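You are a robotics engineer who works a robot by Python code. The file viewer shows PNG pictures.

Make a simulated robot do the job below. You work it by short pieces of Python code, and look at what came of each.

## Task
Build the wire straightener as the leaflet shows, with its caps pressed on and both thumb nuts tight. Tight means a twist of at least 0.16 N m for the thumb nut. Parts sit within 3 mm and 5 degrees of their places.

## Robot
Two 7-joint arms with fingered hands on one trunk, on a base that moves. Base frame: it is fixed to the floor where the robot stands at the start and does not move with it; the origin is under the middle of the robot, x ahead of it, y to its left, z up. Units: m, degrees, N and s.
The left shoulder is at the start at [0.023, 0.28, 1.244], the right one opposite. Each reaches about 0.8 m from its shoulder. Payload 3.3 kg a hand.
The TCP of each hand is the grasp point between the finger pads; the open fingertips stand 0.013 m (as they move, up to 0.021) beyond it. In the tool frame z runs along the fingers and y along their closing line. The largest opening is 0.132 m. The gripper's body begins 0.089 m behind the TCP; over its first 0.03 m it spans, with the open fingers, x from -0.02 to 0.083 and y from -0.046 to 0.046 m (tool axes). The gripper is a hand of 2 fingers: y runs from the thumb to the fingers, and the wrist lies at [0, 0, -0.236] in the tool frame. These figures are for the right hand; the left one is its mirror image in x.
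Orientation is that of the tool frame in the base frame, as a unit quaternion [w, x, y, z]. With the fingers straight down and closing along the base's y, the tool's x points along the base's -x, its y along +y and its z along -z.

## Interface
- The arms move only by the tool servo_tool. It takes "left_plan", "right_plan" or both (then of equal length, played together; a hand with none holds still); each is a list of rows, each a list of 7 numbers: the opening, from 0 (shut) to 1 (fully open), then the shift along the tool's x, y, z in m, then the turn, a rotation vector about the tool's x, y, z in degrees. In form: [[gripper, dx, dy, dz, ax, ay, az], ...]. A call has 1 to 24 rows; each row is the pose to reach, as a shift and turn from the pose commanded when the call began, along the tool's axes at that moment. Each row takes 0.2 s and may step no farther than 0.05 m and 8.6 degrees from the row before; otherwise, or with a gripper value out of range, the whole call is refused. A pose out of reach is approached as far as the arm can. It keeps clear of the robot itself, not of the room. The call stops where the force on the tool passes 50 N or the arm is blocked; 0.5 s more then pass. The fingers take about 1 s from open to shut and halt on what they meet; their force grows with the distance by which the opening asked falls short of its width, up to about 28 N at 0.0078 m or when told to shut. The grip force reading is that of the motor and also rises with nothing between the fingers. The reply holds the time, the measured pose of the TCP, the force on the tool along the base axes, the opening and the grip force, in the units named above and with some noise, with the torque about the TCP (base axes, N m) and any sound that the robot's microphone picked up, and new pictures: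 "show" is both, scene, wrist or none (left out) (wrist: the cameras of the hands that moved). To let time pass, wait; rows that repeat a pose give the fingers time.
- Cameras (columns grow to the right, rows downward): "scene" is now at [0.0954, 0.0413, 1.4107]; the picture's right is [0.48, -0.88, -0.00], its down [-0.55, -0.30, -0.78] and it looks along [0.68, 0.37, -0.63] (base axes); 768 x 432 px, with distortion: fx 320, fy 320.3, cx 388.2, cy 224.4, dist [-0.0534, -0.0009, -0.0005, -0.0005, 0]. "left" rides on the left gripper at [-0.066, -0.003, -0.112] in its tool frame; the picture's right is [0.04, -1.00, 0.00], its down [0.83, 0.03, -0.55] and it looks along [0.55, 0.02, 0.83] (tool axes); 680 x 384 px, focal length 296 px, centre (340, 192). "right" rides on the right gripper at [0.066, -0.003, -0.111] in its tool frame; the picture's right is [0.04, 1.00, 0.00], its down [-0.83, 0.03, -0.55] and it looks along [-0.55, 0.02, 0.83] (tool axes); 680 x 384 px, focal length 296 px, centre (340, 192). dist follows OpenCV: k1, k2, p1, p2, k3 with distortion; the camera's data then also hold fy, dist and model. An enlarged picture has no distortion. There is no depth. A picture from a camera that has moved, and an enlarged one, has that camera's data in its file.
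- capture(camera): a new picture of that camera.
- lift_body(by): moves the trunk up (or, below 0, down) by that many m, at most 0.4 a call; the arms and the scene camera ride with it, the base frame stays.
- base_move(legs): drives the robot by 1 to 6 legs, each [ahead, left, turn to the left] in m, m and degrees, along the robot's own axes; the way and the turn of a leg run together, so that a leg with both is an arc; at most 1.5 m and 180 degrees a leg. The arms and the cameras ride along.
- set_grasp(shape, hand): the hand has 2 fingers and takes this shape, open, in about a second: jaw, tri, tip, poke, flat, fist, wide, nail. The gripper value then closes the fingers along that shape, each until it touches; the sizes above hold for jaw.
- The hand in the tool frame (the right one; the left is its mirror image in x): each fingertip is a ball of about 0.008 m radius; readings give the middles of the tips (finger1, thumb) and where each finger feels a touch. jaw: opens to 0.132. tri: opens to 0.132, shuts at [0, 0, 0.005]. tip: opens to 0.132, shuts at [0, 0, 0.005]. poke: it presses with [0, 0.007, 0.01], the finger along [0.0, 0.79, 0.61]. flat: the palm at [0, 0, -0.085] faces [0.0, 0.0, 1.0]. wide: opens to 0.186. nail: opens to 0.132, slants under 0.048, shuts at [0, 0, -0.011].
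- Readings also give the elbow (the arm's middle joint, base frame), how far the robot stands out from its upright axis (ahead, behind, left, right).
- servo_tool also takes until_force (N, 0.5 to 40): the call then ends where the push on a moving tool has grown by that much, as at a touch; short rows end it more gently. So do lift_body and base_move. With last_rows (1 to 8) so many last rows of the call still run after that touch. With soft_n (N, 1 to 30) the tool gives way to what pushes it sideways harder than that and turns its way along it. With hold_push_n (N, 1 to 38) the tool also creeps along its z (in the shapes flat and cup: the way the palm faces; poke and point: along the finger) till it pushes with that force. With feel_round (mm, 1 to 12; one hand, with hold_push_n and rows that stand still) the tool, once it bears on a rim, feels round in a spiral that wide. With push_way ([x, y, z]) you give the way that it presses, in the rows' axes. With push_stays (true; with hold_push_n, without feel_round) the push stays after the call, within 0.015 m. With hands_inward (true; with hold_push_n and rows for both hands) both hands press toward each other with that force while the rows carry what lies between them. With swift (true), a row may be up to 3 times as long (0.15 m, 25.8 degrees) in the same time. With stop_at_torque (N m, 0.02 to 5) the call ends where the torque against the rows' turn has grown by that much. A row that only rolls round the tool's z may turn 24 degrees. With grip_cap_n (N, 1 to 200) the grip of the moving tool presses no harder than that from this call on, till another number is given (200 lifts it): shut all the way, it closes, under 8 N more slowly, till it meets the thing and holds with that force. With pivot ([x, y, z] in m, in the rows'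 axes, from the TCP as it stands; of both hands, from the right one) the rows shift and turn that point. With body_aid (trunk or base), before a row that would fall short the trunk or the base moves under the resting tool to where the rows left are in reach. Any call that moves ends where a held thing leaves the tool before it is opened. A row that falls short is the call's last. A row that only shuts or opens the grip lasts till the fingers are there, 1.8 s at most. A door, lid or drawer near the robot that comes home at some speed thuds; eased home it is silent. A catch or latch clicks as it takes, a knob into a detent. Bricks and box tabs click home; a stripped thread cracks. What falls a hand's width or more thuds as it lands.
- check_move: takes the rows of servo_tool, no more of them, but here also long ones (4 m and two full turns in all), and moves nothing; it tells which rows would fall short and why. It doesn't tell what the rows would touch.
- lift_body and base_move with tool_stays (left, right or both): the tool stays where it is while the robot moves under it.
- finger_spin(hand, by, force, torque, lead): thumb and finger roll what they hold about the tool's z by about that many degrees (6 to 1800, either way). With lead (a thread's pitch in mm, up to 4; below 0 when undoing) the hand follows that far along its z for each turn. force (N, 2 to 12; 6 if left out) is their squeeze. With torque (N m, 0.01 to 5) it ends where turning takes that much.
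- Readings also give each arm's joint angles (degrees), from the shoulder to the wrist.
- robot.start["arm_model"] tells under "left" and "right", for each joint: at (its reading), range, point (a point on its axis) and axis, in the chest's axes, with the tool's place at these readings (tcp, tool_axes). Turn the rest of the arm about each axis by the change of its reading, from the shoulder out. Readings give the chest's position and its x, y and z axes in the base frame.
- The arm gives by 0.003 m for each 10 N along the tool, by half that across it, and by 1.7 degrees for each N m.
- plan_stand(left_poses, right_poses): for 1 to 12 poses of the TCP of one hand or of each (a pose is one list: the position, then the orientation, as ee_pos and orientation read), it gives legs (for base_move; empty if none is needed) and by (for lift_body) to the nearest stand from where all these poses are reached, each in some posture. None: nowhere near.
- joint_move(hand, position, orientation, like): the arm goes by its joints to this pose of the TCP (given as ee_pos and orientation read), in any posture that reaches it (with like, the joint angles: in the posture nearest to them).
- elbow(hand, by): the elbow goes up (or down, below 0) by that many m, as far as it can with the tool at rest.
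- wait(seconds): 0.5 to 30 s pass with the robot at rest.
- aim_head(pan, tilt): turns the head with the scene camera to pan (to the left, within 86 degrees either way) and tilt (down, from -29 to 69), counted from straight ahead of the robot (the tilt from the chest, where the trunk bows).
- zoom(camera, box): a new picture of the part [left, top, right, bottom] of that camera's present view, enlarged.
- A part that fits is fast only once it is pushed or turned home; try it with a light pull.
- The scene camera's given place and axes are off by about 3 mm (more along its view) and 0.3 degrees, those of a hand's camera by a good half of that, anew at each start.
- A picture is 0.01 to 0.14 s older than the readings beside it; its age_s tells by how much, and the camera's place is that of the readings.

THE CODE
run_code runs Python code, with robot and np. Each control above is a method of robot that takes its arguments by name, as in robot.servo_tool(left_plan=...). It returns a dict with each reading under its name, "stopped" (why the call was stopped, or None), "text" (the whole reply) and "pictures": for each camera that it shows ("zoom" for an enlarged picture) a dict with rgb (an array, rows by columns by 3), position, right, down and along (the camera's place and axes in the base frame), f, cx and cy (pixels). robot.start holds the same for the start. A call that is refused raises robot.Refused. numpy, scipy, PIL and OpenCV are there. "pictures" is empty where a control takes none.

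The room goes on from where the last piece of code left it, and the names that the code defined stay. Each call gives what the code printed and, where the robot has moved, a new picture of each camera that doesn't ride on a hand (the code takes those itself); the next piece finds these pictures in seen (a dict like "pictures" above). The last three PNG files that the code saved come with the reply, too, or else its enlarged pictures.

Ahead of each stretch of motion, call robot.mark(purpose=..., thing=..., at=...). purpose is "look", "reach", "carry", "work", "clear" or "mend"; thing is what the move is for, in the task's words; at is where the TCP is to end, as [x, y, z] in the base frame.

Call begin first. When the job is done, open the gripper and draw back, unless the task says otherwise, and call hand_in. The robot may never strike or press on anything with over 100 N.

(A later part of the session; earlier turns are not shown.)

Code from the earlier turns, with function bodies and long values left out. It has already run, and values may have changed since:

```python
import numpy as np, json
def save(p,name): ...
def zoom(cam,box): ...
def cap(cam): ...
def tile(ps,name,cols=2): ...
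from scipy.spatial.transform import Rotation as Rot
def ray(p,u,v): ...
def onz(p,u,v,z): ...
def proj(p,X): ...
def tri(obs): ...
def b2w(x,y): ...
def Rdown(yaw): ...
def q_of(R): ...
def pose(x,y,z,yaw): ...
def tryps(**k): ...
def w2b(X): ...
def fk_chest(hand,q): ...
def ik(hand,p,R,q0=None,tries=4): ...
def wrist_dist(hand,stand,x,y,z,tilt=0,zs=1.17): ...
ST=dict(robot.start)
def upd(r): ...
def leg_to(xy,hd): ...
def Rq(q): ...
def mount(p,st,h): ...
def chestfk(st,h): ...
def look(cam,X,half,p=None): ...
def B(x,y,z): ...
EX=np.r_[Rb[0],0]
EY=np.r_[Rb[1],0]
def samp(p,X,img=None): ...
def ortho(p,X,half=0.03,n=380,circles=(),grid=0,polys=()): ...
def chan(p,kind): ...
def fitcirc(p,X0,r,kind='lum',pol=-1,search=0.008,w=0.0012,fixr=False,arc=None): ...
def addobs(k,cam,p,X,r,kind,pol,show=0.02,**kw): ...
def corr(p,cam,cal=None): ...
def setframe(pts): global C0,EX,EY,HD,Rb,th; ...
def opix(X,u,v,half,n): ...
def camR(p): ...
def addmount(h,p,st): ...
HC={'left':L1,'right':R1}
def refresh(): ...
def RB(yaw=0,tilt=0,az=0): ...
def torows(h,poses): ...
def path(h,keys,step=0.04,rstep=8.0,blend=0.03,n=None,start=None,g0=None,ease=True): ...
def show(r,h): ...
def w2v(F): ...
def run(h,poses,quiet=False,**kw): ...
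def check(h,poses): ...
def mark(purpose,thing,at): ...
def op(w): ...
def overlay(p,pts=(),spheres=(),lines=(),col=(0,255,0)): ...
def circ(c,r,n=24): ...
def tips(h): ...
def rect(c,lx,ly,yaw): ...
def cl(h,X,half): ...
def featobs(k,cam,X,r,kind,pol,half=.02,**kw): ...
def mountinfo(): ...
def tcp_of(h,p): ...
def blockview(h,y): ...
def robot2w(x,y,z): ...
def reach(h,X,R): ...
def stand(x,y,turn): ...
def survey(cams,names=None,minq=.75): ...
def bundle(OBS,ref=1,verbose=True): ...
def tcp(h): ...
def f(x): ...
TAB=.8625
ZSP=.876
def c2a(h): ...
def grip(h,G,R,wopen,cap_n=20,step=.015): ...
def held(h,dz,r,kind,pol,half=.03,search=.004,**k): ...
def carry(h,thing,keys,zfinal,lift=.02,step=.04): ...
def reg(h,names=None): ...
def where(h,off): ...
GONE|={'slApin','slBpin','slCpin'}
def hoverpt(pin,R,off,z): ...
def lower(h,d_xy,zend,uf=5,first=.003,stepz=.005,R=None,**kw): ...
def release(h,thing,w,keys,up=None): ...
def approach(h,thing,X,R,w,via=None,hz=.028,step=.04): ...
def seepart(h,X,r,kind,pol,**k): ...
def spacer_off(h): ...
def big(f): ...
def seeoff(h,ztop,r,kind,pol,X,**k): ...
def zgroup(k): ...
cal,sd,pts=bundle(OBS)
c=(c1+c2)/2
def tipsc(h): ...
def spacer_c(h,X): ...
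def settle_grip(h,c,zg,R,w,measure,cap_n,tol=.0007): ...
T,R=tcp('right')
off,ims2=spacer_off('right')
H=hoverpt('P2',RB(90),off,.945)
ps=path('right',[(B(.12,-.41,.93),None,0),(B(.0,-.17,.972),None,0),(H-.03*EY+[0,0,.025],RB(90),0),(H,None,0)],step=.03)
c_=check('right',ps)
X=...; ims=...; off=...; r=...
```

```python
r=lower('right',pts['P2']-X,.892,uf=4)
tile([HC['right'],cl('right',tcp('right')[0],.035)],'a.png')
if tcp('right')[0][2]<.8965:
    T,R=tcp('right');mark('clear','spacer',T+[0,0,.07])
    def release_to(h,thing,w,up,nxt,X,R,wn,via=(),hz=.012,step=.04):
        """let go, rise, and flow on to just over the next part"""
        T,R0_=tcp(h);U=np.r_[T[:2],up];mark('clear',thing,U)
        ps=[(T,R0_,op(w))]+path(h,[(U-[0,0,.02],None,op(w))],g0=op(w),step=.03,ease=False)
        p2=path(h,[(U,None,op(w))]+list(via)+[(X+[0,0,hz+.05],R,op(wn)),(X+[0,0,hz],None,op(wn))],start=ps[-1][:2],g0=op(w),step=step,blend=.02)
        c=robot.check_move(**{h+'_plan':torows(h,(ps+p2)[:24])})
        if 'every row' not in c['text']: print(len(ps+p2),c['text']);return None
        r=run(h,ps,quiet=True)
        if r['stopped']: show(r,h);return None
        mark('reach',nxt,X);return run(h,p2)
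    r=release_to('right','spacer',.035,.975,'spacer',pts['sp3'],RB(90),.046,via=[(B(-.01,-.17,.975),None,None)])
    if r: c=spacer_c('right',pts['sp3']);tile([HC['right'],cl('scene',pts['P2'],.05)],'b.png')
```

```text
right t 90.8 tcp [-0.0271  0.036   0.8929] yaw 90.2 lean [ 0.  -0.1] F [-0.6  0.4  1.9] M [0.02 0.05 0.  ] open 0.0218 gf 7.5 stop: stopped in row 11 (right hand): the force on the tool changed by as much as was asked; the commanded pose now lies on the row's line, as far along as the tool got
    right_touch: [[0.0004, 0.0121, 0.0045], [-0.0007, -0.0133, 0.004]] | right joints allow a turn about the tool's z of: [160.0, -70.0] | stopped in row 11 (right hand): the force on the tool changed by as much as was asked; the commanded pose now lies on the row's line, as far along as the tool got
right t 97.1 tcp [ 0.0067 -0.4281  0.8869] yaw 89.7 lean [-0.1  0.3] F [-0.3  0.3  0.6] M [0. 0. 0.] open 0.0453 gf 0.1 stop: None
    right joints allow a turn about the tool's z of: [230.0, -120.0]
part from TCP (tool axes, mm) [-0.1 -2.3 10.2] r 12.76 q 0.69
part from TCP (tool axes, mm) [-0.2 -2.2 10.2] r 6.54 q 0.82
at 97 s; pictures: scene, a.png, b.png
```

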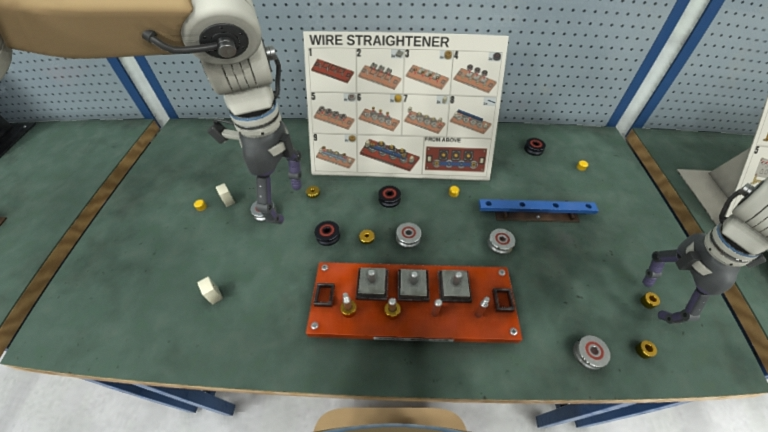

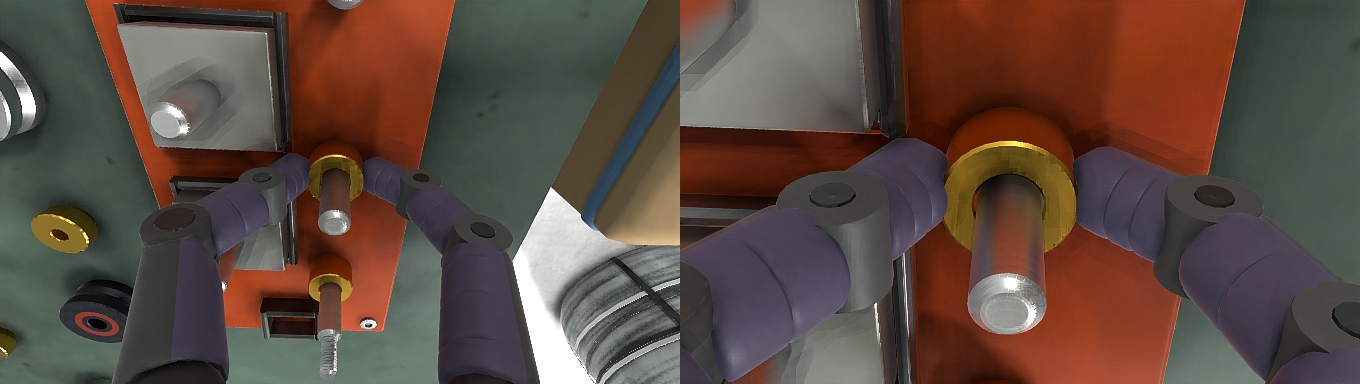

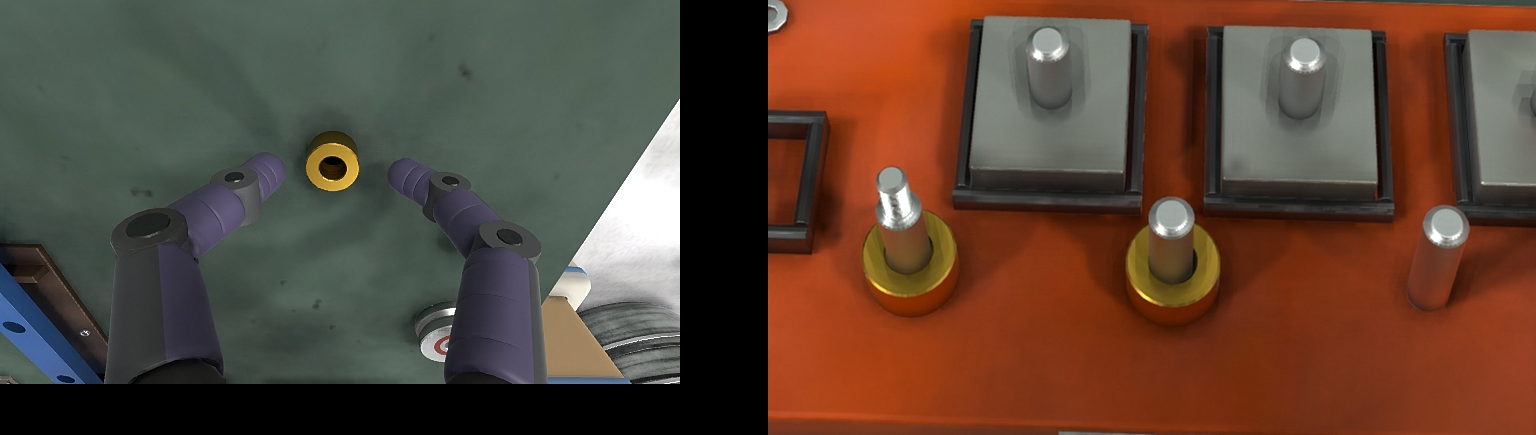

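```python
def carry(h,thing,keys,zfinal,lifts=(.005,.013,.023),step=.03):
    p0,R0_=tcp(h)
    ps=[(p0+[0,0,d],R0_,0) for d in lifts]
    ps+=path(h,[(p,R,0) for p,R in keys],start=ps[-1][:2],step=step,g0=0)
    c=robot.check_move(**{h+'_plan':torows(h,ps[:24])})
    if 'every row' not in c['text']: print(len(ps),c['text']);return None
    mark('carry',thing,np.r_[keys[-1][0][:2],zfinal])
    r=run(h,ps);return None if r['stopped'] else r
GONE|={'sp2','sp3','sp4'}
r=settle_grip('right',c,.8762,RB(90),.038,spacer_c,8)
off,ims=spacer_off('right')
if .019<r['right_opening']<.026 and abs(off[0])<.0015:
    H=hoverpt('P3',RB(90),off,.945)
    r=carry('right','spacer',[(B(.005,-.39,.925),None),(B(-.02,-.17,.972),None),(H-.025*EY+[0,0,.027],RB(90)),(H,None)],.894)
    if r:
        off,ims=spacer_off('right');X=where('right',off);print('error',w2v(X-pts['P3'])*1e3)
tile([ims[0],HC['right']],'a.png')
```

```text
part from TCP (tool axes, mm) [-0.2 -0.1  0. ] r 12.84 q 0.67
part from TCP (tool axes, mm) [-0.4  0.1  0. ] r 6.6 q 0.75
right t 98.9 tcp [ 0.0097 -0.4286  0.8761] yaw 90.2 lean [-0.2 -0.2] F [-0.5 -0.5 -0.7] M [0. 0. 0.] open 0.021 gf 8.0 stop: None
    left_mean force: [0.09, 0.28, 0.08] | right_mean force: [0.07, -0.23, 0.03] | right_touch: [[0.0012, 0.0127, 0.0049], [-0.001, -0.0127, 0.0053]] | right joints allow a turn about the tool's z of: [230.0, -120.0]
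held at [-0.8 -0.4  0.5] r 12.89 q 0.69
held at [-1.  -0.2  0.5] r 6.62 q 0.72
right t 103.5 tcp [-0.0282 -0.0372  0.9447] yaw 90.2 lean [ 0.2 -0.1] F [-0.1  0.5 -0.7] M [0.01 0.01 0.03] open 0.0202 gf 7.5 stop: None
    right_touch: [[0.0014, 0.013, 0.0053], [-0.0006, -0.0118, 0.0045]] | right joints allow a turn about the tool's z of: [150.0, -200.0]
held at [-1.3 -0.2  0.5] r 12.55 q 0.78
held at [-1.4 -0.2  0.5] r 6.94 q 0.89
reg [ 0.2  0.1 -0.1] [('P1', [0.2, -0.1]), ('Q1', [0.2, -0.0]), ('Q3', [0.3, 0.2]), ('sBL', [0.3, 0.1]), ('sFL', [0.3, 0.0]), ('sil2', [0.1, 0.1])]
error [-2.1449 -0.4601 19.6611]
at 104 s; pictures: scene, a.png
```

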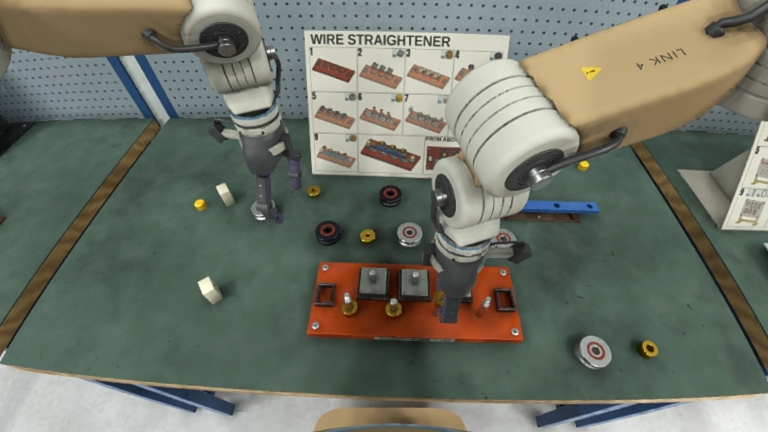

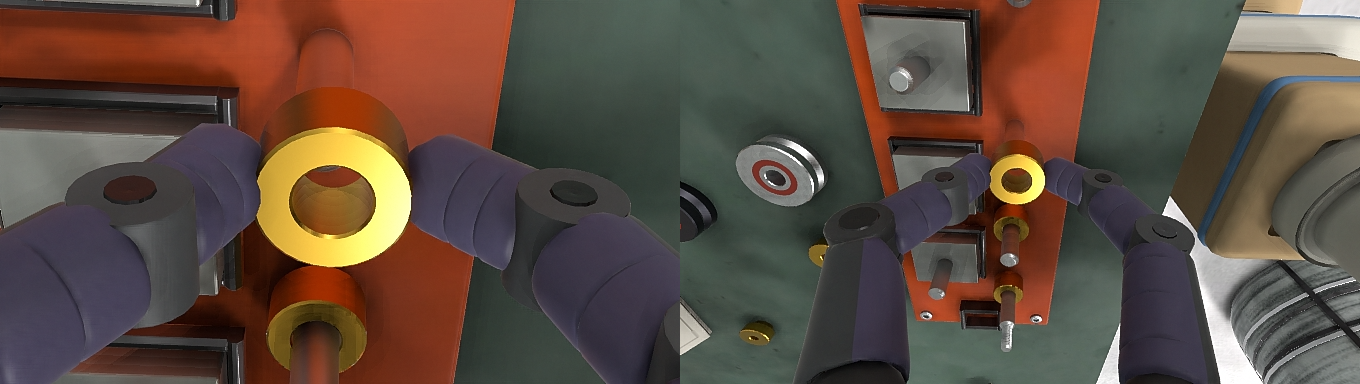

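```python
def release_to(h,thing,w,up,nxt,X,R,wn,via=(),hz=.012,pre=.05,step=.04):
    T,R0_=tcp(h);U=np.r_[T[:2],up]
    ps=[(T,R0_,op(w))]+path(h,[(U-[0,0,.02],None,op(w))],g0=op(w),step=.03,ease=False)
    p2=path(h,[(U,None,op(w))]+list(via)+[(X+[0,0,hz+pre],R,op(wn)),(X+[0,0,hz],None,op(wn))],start=ps[-1][:2],g0=op(w),step=step,blend=.02)
    c=robot.check_move(**{h+'_plan':torows(h,(ps+p2)[:24])})
    if 'every row' not in c['text']: print(len(ps+p2),c['text']);return None
    mark('clear',thing,U);r=run(h,ps,quiet=True)
    if r['stopped']: show(r,h);return None
    mark('reach',nxt,X);return run(h,p2)
r=lower('right',pts['P3']-X,.892,uf=4)
a=cl('right',tcp('right')[0],.035)
if tcp('right')[0][2]<.8965:
    r=release_to('right','spacer',.035,.97,'spacer',pts['sp4'],RB(90),.046,via=[(B(-.02,-.16,.972),None,None),(B(-.04,-.33,.935),None,op(.046))],pre=.025)
    if r: c=spacer_c('right',pts['sp4'])
tile([a,HC['right']],'a.png')
```

```text
right t 106.1 tcp [-0.0246 -0.036   0.8925] yaw 90.2 lean [ 0.2 -0. ] F [-1.   1.1  0.3] M [ 0.01  0.01 -0.02] open 0.0202 gf 7.8 stop: None
    right_touch: [[0.0013, 0.0131, 0.0043], [-0.0008, -0.0119, 0.0047]] | right joints allow a turn about the tool's z of: [160.0, -200.0]
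right t 111.5 tcp [-0.0814 -0.3829  0.8877] yaw 89.7 lean [-0.3  0. ] F [-0.2  0.2 -0.4] M [-0.    0.03 -0.04] open 0.0452 gf 0.2 stop: None
    right joints allow a turn about the tool's z of: [210.0, -130.0]
part from TCP (tool axes, mm) [-0.5 -3.1 11.9] r 12.87 q 0.9
part from TCP (tool axes, mm) [-0.6 -3.2 11.9] r 6.37 q 0.99
at 111 s; pictures: scene, a.png
```

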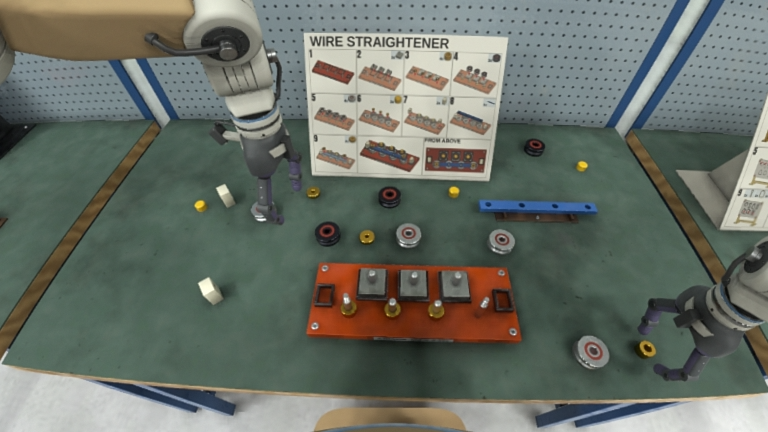

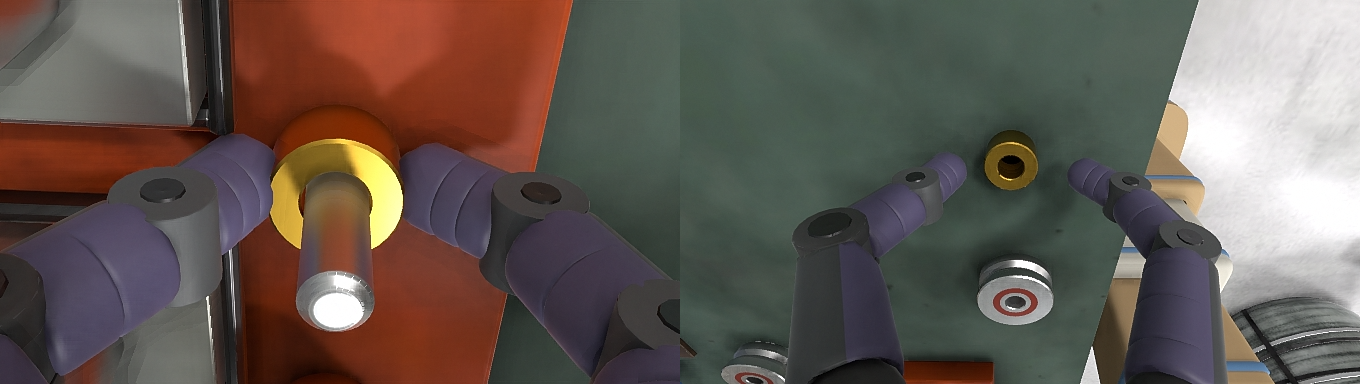

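```python
r=settle_grip('right',c,.8762,RB(90),.038,spacer_c,8)
off,ims=spacer_off('right')
if .019<r['right_opening']<.026 and abs(off[0])<.0015:
    H=hoverpt('P4',RB(80),off,.961)
    r=carry('right','spacer',[(B(-.05,-.35,.925),None),(H-.04*EY+[0,0,.016],RB(80)),(H,None)],.894)
    if r:
        off,ims=spacer_off('right');X=where('right',off);print('error',w2v(X-pts['P4'])*1e3)
tile([ims[0],HC['right']],'a.png')
```

```text
part from TCP (tool axes, mm) [ 0.3  0.2 -0.5] r 12.83 q 0.9
part from TCP (tool axes, mm) [ 0.1  0.2 -0.5] r 6.34 q 0.97
right t 113.2 tcp [-0.0784 -0.3831  0.8756] yaw 90.2 lean [0.3 0.1] F [-0.1  0.2  0.5] M [-0.    0.01 -0.03] open 0.0204 gf 8.4 stop: None
    left_mean force: [0.03, -0.04, -0.04] | right_mean force: [0.0, -0.01, 0.36] | right_touch: [[-0.0006, 0.0128, 0.0056], [-0.0001, -0.0135, 0.0053]] | right joints allow a turn about the tool's z of: [210.0, -130.0]
held at [-0.7 -1.1  0.5] r 12.99 q 0.78
held at [-0.8 -1.1  0.5] r 6.42 q 0.94
right t 117.3 tcp [-0.0271 -0.1081  0.9618] yaw 80.0 lean [-0.3  0.1] F [ 0.4  0.4 -0.4] M [-0.01 -0.01 -0.01] open 0.0203 gf 7.8 stop: None
    right_touch: [[-0.0004, 0.0119, 0.0054], [-0.0008, -0.0126, 0.0049]] | right joints allow a turn about the tool's z of: [140.0, -200.0]
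held at [-1.3 -0.9  0.5] r 12.59 q 0.68
held at [-1.3 -1.   0.5] r 6.96 q 0.78
reg [0.6 2.5 1.4] [('blk2', [2.6, 4.4]), ('sBL', [1.1, 5.0]), ('sBR', [1.5, 2.5]), ('sFL', [0.3, 4.5]), ('sil4', [1.9, 2.6])]
error [ 0.0943 -0.7707 18.9813]
at 117 s; pictures: scene, a.png
```

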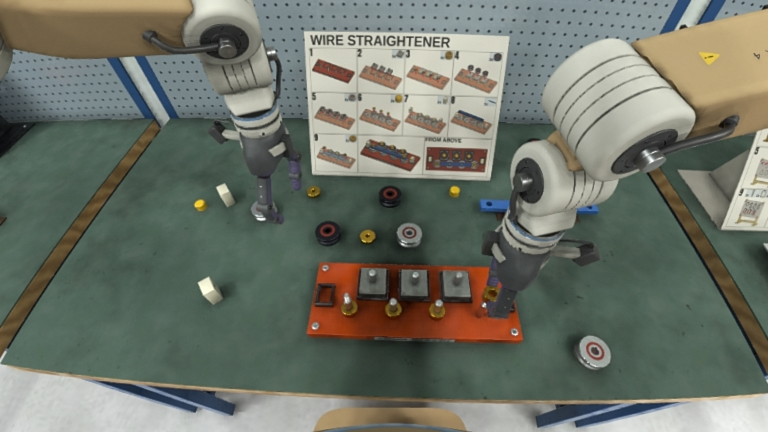

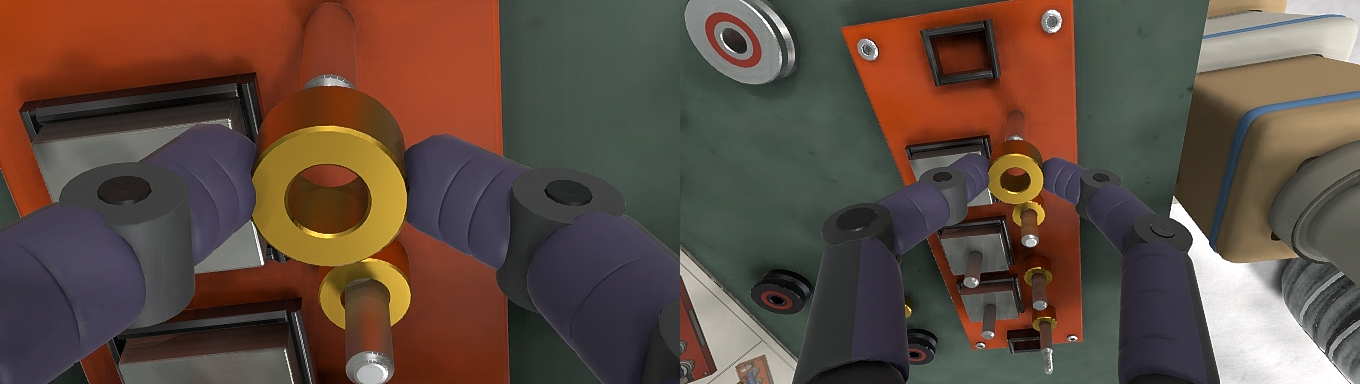

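```python
r=lower('right',pts['P4']-X,.892,uf=4)
a=cl('right',tcp('right')[0],.035)
ZR=.8809
def roller_c(h,X): return seeoff(h,ZR,.0143,'red',-1,X)[0]
if tcp('right')[0][2]<.8965:
    r=release('right','spacer',.035,[(B(.06,-.24,.99),RB(90),op(.066))],up=.975)
    G=np.r_[pts['blk1'][:2],.8768]
    r=approach('left','black roller',G,RB(90),.068,hz=.012)
    if r: c=roller_c('left',G)
tile([a,HC['left']],'a.png')
```

```text
right t 121.1 tcp [-0.027  -0.1078  0.8925] yaw 79.9 lean [-0.3  0.1] F [0.3 0.9 1.6] M [-0.04  0.01  0.02] open 0.0207 gf 7.8 stop: stopped in row 15 (right hand): the force on the tool changed by as much as was asked; the commanded pose now lies on the row's line, as far along as the tool got
    right_touch: [[0.0006, 0.0119, 0.0049], [-0.0002, -0.0134, 0.0048]] | right joints allow a turn about the tool's z of: [150.0, -200.0] | stopped in row 15 (right hand): the force on the tool changed by as much as was asked; the commanded pose now lies on the row's line, as far along as the tool got
right t 124.8 tcp [ 0.0585 -0.2392  0.9896] yaw 90.0 lean [-0.  -0.2] F [-0.1 -0.2 -0.5] M [ 0.01 -0.02 -0.03] open 0.0656 gf 0.0 stop: None
    right joints allow a turn about the tool's z of: [190.0, -160.0]
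left t 126.2 tcp [0.1395 0.1701 0.8867] yaw 90.1 lean [-0.1 -0.2] F [-0.9 -0.1 -0.1] M [-0.01 -0.04  0.  ] open 0.066 gf 0.1 stop: None
    left joints allow a turn about the tool's z of: [160.0, -220.0]
part from TCP (tool axes, mm) [-1.5 -0.4  6.5] r 14.63 q 1.0
at 126 s; pictures: scene, a.png
```

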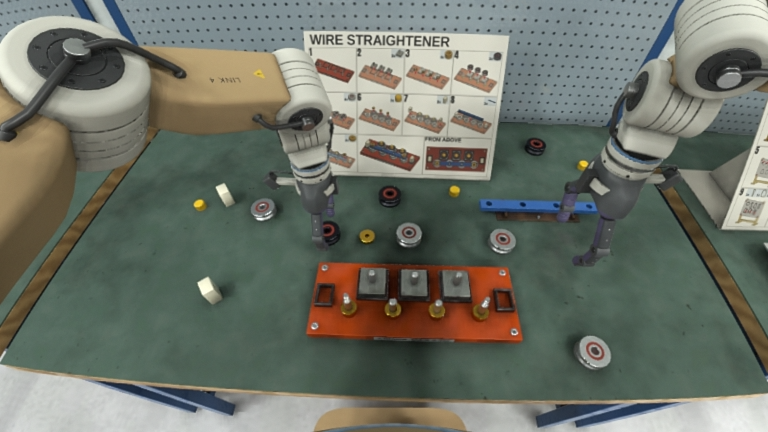

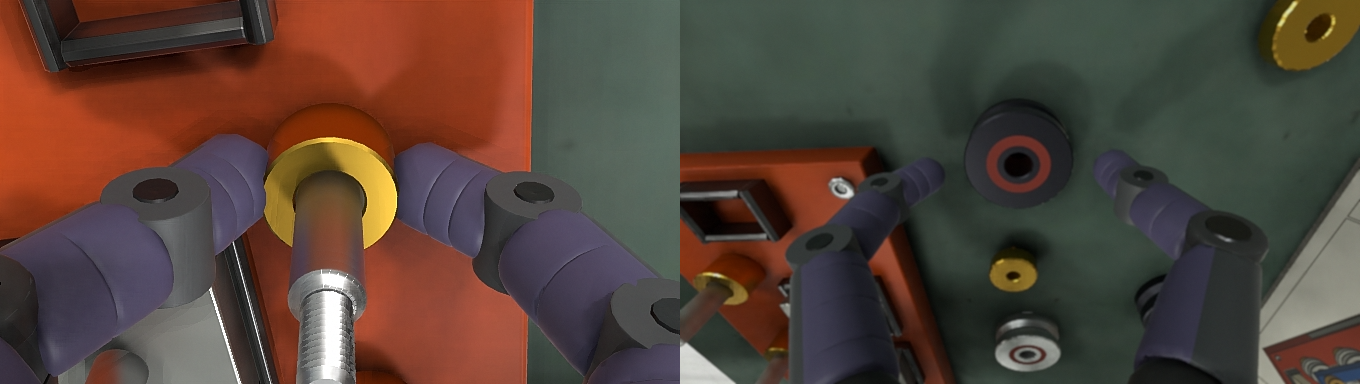

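```python
def roller_off(h):
    a,rr,q,im,p=held(h,.004,.0143,'red',-1,half=.04);return a,[p,im]
r=settle_grip('left',c,.8768,RB(90),.06,roller_c,12);print(r['left_fingertips'])
off,ims=roller_off('left');GONE.add('blk1')
tile(ims,'a.png')
```

```text
part from TCP (tool axes, mm) [ 1.3  0.4 -2.7] r 14.63 q 1.0
trim [1.3 0.4 0. ] -1.2
left t 128.9 tcp [0.1402 0.1709 0.8773] yaw 90.1 lean [-0.   0.3] F [0.2 0.1 0.5] M [ 0.    0.   -0.03] open 0.0446 gf 12.1 stop: None
    left_touch: [[-0.0012, 0.0252, 0.0048], [0.0008, -0.0244, 0.0043]] | left joints allow a turn about the tool's z of: [160.0, -220.0]
[[0.0003, 0.0304, 0.0047], [0.0006, -0.0306, 0.0043]]
held at [-0.6  0.3 -4. ] r 14.75 q 1.0
at 129 s; pictures: scene, a.png
```

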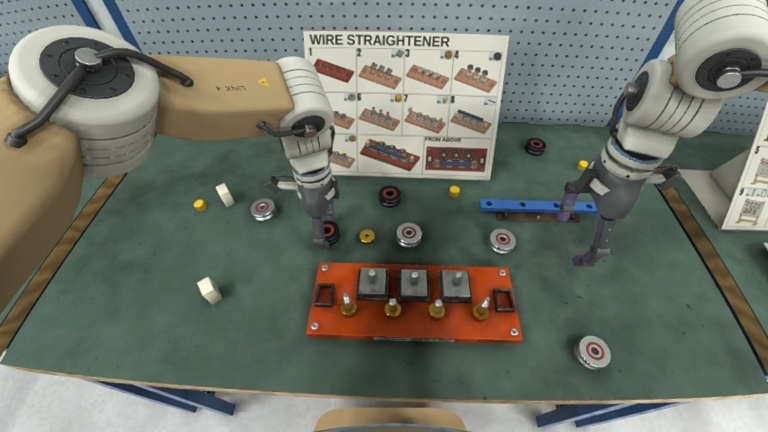

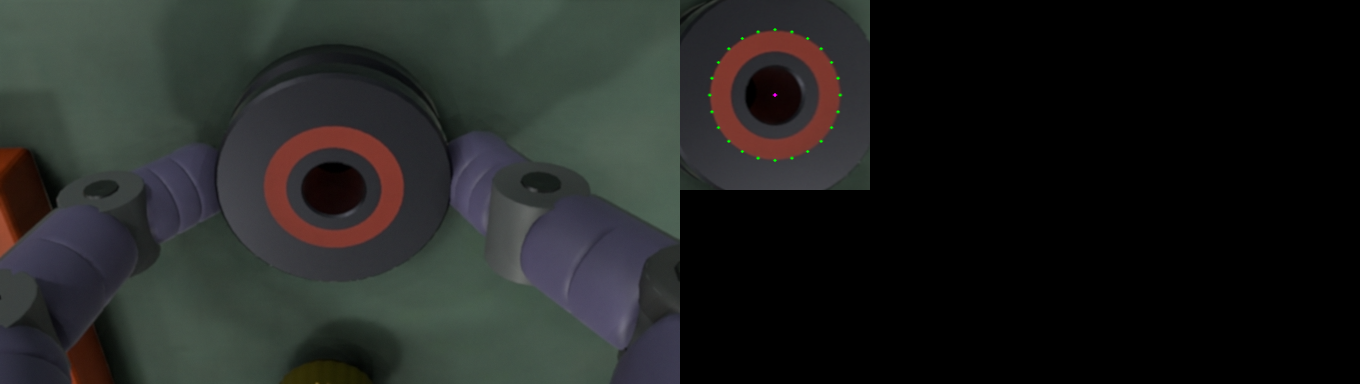

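```python
def seeoff(h,ztop,r,kind,pol,X,**k):
    s=c2a(h)
    o,c,rr,q,im=featobs('x',h,np.r_[X[:2],ztop]-s,r,kind,pol,half=max(.03,r*2),search=.006,**k);c=c+s
    T,R=tcp(h);print('part from TCP (tool axes, mm)',(R.inv().apply(c-T)*1e3).round(1),'r',round(rr*1e3,2),'q',round(q,2));return c,im
H=hoverpt('Q1',RB(90),off,.946)
r=carry('left','black roller',[(B(.12,.15,.935),None),(H+.035*EX+[0,0,.016],RB(90)),(H,None)],.909)
if r:
    off,ims=roller_off('left');X=where('left',off);print('error',w2v(X-pts['Q1'])*1e3)
tile([ims[0],HC['left']],'a.png')
```

```text
left t 132.1 tcp [0.0224 0.0715 0.9452] yaw 89.7 lean [ 0.2 -0.1] F [ 0.1 -0.3 -2.6] M [ 0.01 -0.03  0.  ] open 0.0447 gf 12.1 stop: None
    left_touch: [[-0.0016, 0.0253, 0.0054], [0.0014, -0.0232, 0.0043]] | left joints allow a turn about the tool's z of: [160.0, -170.0]
held at [-0.8  0.3 -4. ] r 14.71 q 0.97
reg [ 0.1 -0.2  0. ] [('P1', [-0.0, -0.2]), ('P4', [0.2, -0.2]), ('Q3', [0.2, -0.1]), ('sBR', [0.2, -0.2]), ('sFR', [0.3, -0.0])]
error [-2.5046  0.2887 24.678 ]
at 132 s; pictures: scene, a.png
```

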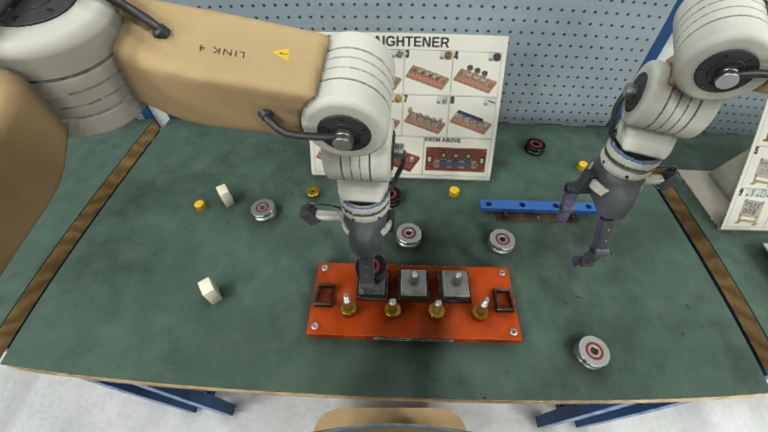

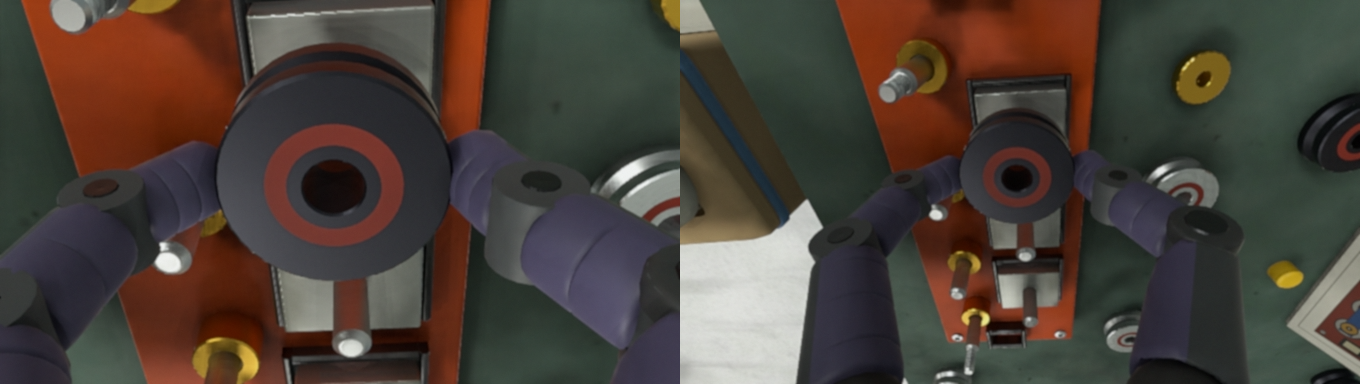

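```python
r=lower('left',pts['Q1']-X,.907,uf=6)
tile([cl('left',tcp('left')[0],.04),cl('scene',tcp('left')[0],.04)],'a.png')
```

```text
left t 134.7 tcp [0.025  0.0703 0.9117] yaw 89.6 lean [ 0.1 -0.1] F [-1.5  0.5 -0.9] M [0.03 0.06 0.  ] open 0.0447 gf 11.7 stop: stopped in row 9 (left hand): the force on the tool changed by as much as was asked; the commanded pose now lies on the row's line, as far along as the tool got
    left_touch: [[-0.0005, 0.026, 0.0049], [0.001, -0.0232, 0.0044]] | left joints allow a turn about the tool's z of: [140.0, -180.0] | stopped in row 9 (left hand): the force on the tool changed by as much as was asked; the commanded pose now lies on the row's line, as far along as the tool got
at 135 s; pictures: scene, a.png
```

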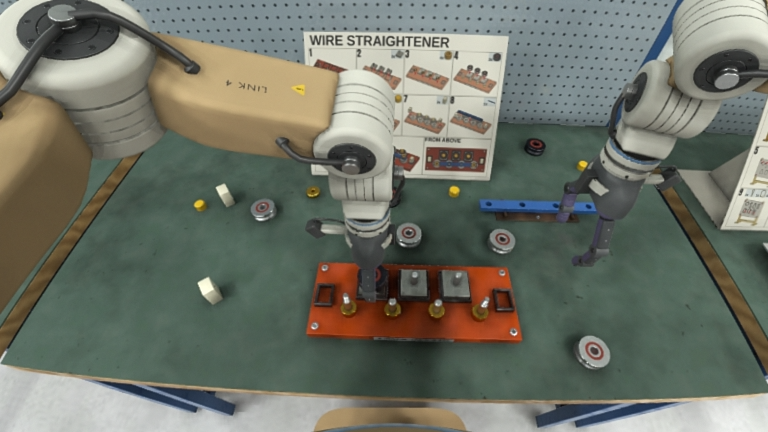

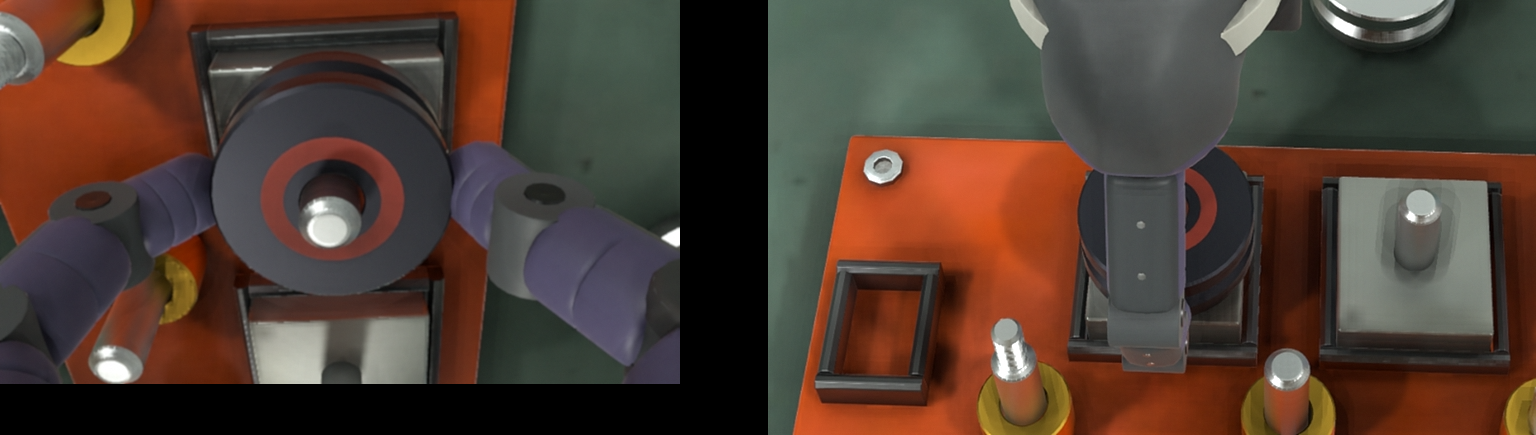

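```python
T,R=tcp('left');mark('clear','black roller',B(.06,.22,.99))
T1=T-[0,0,.0015]
ps=[(T1,R,0),(T1,R,op(.058))]+path('left',[(np.r_[T[:2],.975],None,op(.06)),(B(.06,.22,.995),RB(90),op(.066))],start=(T1,R),g0=op(.058),blend=.015)
r=run('left',ps)
def vmap(st,X,R):
    s=ST['robot x, y, heading'];da=s[2]-(HD+st[2]);Q=Rot.from_euler('z',da,degrees=True)
    return np.r_[s[:2],0]+Q.apply(X-B(st[0],st[1],0)),Q*R
def vcheck(h,st,keys):
    ps=[(*vmap(st,X,R),.3) for X,R in keys]
    t=robot.check_move(**{h+'_plan':torows(h,ps)})['text'].split('\n')[0];print(st,t[:170])
for st in[(-.29,-.10,50),(-.29,-.10,55),(-.29,-.14,50),(-.29,-.06,55),(-.285,-.12,47)]:
    vcheck('right',st,[(B(.40,-.31,.96),RB(60)),(B(.431,-.319,.92),RB(60)),(B(.431,-.319,.875),RB(60))])
for st in[(-.32,.03,26),(-.32,.02,25),(-.32,.0,26)]:
    vcheck('right',st,[(B(.07,-.072,.962),RB(90)),(B(.024,-.072,.946),RB(90)),(B(.024,-.072,.907),RB(90)),(B(.024,-.072,.965),RB(90)),(B(.2435,.049,.93),RB(45)),(B(.2435,.049,.875),RB(45)),(B(.024,0,.96),RB(90)),(B(.024,0,.907),RB(90)),(B(-.026,.036,.96),RB(90)),(B(-.026,.036,.907),RB(90))])
```

```text
left t 137.6 tcp [0.0588 0.2224 0.9938] yaw 90.2 lean [0.2 0. ] F [ 0.  -0.3 -0.1] M [ 0.01 -0.02  0.02] open 0.0652 gf 0.2 stop: None
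    left joints allow a turn about the tool's z of: [170.0, -190.0]
(-0.29, -0.1, 50) every row is in reach
(-0.29, -0.1, 55) right hand would fall short: row 1, 2 (row 1: joint 3, 5 at its end (1 is at the shoulder); short by 0.174 m and 33.0 degrees; another posture of the arm reaches the last
(-0.29, -0.14, 50) every row is in reach
(-0.29, -0.06, 55) right hand would fall short: row 1, 2, 3 (row 1: joint 3, 5 at its end (1 is at the shoulder); short by 0.227 m and 40.0 degrees; another posture of the arm reaches the l
(-0.285, -0.12, 47) every row is in reach
(-0.32, 0.03, 26) every row is in reach
(-0.32, 0.02, 25) every row is in reach
(-0.32, 0.0, 26) every row is in reach
at 138 s; pictures: scene
```

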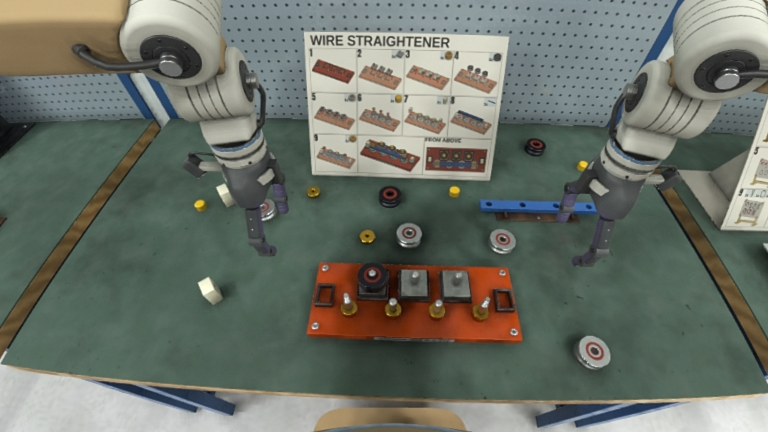

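```python
Sc=corr(cap('scene'),'scene');print('back',w2b(onz(Sc,520,123,TAB)),'front',w2b(onz(Sc,420,396,TAB)))
tile([HC['left'],HC['right'],zoom('scene',[300,370,500,432])],'a.png')
```

```text
back [ 0.5472 -0.3092  0.8625] front [-0.1502 -0.0084  0.8625]
at 138 s; pictures: a.png
```

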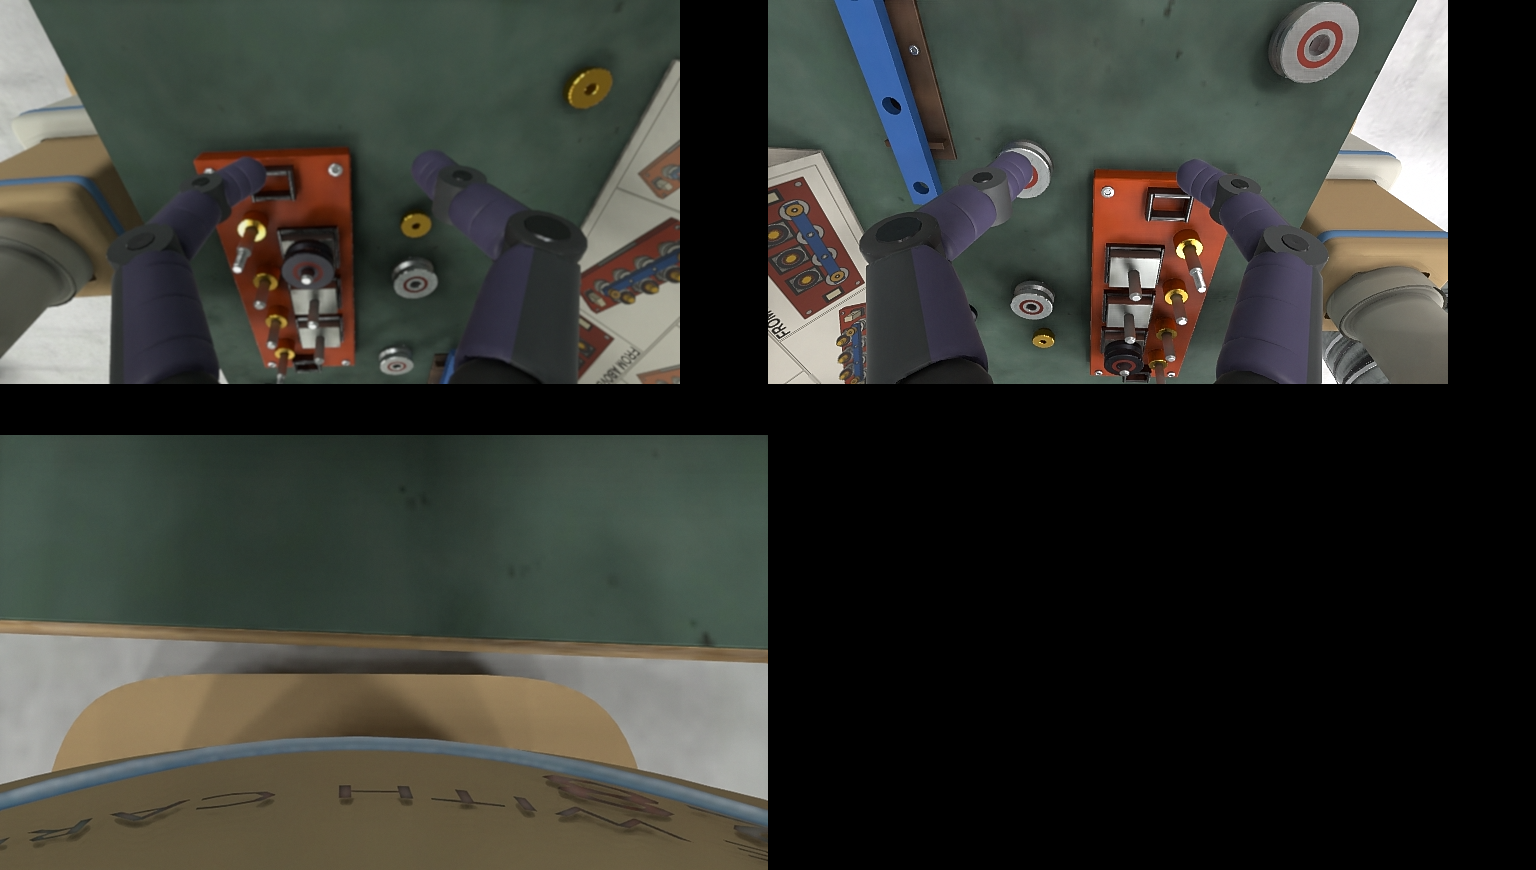

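```python
def w2r(X):
    s=ST['robot x, y, heading'];return Rot.from_euler('z',-s[2],degrees=True).apply(X-np.r_[s[:2],0])
pl,pr=corr(HC['left'],'left'),corr(HC['right'],'right')
for z in(.72,.76,.8,.84,.88):
    print(z,w2r(onz(pl,40,180,z))[:2],w2r(onz(pl,108,215,z))[:2],w2r(onz(pr,620,233,z))[:2],w2r(onz(pr,558,238,z))[:2])
```

```text
0.72 [-0.0669  0.0473] [ 0.0019 -0.0247] [-0.0998 -0.0165] [ 0.0009 -0.004 ]
0.76 [-0.0186  0.0679] [0.0431 0.0034] [-0.0496 -0.0511] [ 0.0406 -0.0398]
0.8 [0.0297 0.0886] [0.0842 0.0315] [ 0.0006 -0.0856] [ 0.0802 -0.0757]
0.84 [0.078  0.1093] [0.1254 0.0596] [ 0.0508 -0.1201] [ 0.1199 -0.1115]
0.88 [0.1262 0.1299] [0.1665 0.0878] [ 0.1009 -0.1546] [ 0.1595 -0.1474]
at 138 s; pictures: none, as the robot has not moved
```

```python
G=np.r_[pts['blk3'][:2],.8768]
mark('reach','black roller',G)
r=stand(-.288,-.125,48)
if not r['stopped']:
    r=approach('right','black roller',G,RB(50),.068,via=[(B(.27,-.27,.97),RB(70),op(.066))],hz=.012)
    if r: c=roller_c('right',G)
tile([HC['right']],'a.png')
```

```text
stand [-0.2893 -0.1272] 48.1 t 140.2 None
15 right hand would fall short: row 9, 10 (row 9: joint 3, 5 at its end (1 is at the shoulder); short by 0.02 m and 5.0 degrees; another posture of the arm reaches the last pose; with body_aid the robot looks for a place from which the rows are in reach)
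right fingertips at the last pose, as now bent (base frame): [[0.979, 0.4, 0.872], [1.06, 0.406, 0.872]]
at 140 s; pictures: scene, a.png
```

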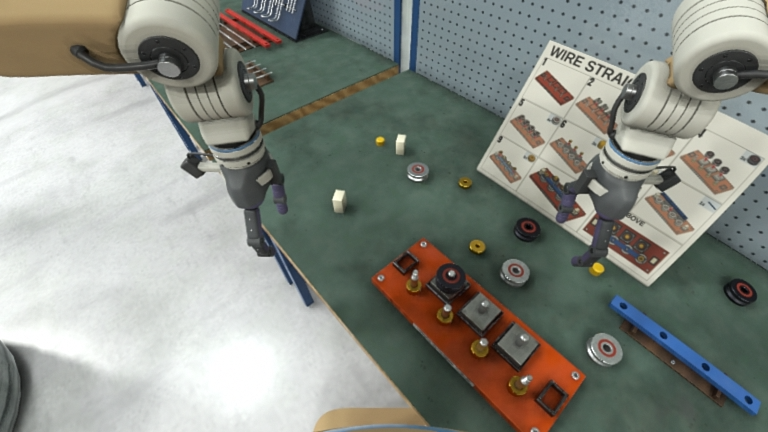

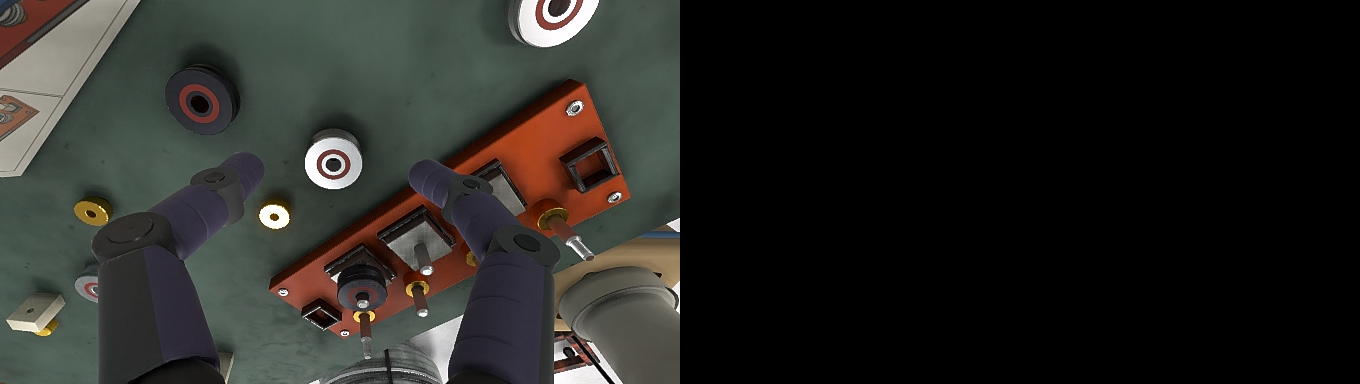

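```python
for via in([(B(.30,-.25,.94),RB(70),op(.066))],[(B(.31,-.245,.93),RB(70),op(.066))],[(B(.29,-.20,.94),RB(85),op(.066)),(B(.36,-.28,.925),RB(65),None)]):
    ps=path('right',via+[(G+[0,0,.04],RB(50),op(.068)),(G+[0,0,.012],None,op(.068))])
    c_=robot.check_move(right_plan=torows('right',ps+[(G,RB(50),.5)]));print(c_['text'].split('\n')[0][:150])
    if 'every row' in c_['text']:
        r=run('right',ps);c=roller_c('right',G);break
tile([HC['right']],'a.png')
```

```text
every row is in reach
right t 143.9 tcp [ 0.4314 -0.3202  0.8889] yaw 50.0 lean [-0.1  0.1] F [-0.6 -0.9  0.7] M [-0.01 -0.01  0.01] open 0.0669 gf 0.0 stop: None
    right joints allow a turn about the tool's z of: [210.0, -160.0]
part from TCP (tool axes, mm) [-0.5  1.5  8. ] r 14.69 q 1.0
at 144 s; pictures: scene, a.png
```

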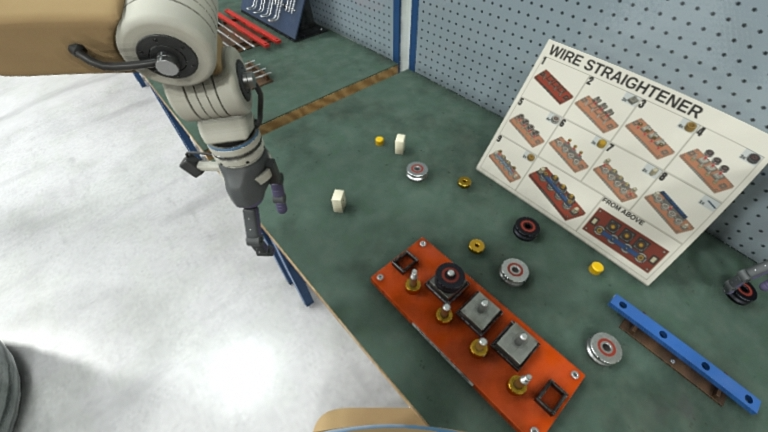

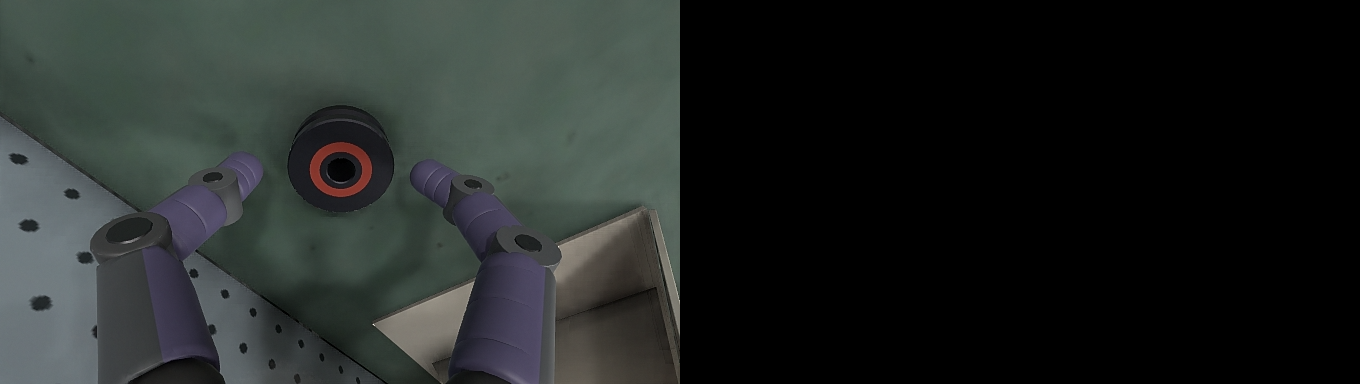

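```python
r=settle_grip('right',c,.8768,RB(50),.06,roller_c,12)
off,ims=roller_off('right');GONE.add('blk3')
if .04<r['right_opening']<.05 and abs(off[0])<.002:
    p0,R0_=tcp('right');ps=[(p0+[0,0,d],R0_,0) for d in(.005,.013,.023)]
    ps+=path('right',[(B(.38,-.29,.92),RB(60),0),(B(.27,-.19,.95),RB(105),0)],start=ps[-1][:2],step=.03,g0=0)
    c_=check('right',ps)
    if 'every row' in c_['text']:
        mark('carry','black roller',np.r_[pts['Q3'][:2],.909])
        r=run('right',ps);off,ims=roller_off('right')
tile([ims[0],HC['right']],'a.png')
```

```text
part from TCP (tool axes, mm) [ 0.2  0.2 -4. ] r 14.68 q 1.0
right t 146.2 tcp [ 0.4309 -0.3185  0.876 ] yaw 50.0 lean [-0.1  0.1] F [ 0.1 -0.3 -0.2] M [-0.01 -0.   -0.02] open 0.0451 gf 11.8 stop: None
    left_mean force: [-0.24, 0.11, 0.2] | right_mean force: [0.01, 0.01, 0.06] | right_touch: [[0.001, 0.0251, 0.0048], [-0.0009, -0.0242, 0.004]] | right joints allow a turn about the tool's z of: [210.0, -160.0]
held at [-0.3  0.3 -4. ] r 14.81 q 1.0
12 rows: every row is in reach
right fingertips at the last pose, as now bent (base frame): [[0.798, 0.355, 0.945], [0.828, 0.407, 0.946]]
right t 149.5 tcp [ 0.2683 -0.1898  0.9507] yaw 105.2 lean [0.1 0.3] F [-0.5  0.5 -2.6] M [-0.01 -0.03 -0.03] open 0.0436 gf 12.5 stop: None
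    right_touch: [[0.0014, 0.0249, 0.0052], [-0.0003, -0.0238, 0.0059]] | right joints allow a turn about the tool's z of: [190.0, -150.0]
held at [ 0.3  0.2 -4. ] r 14.45 q 1.0
at 150 s; pictures: scene, a.png
```

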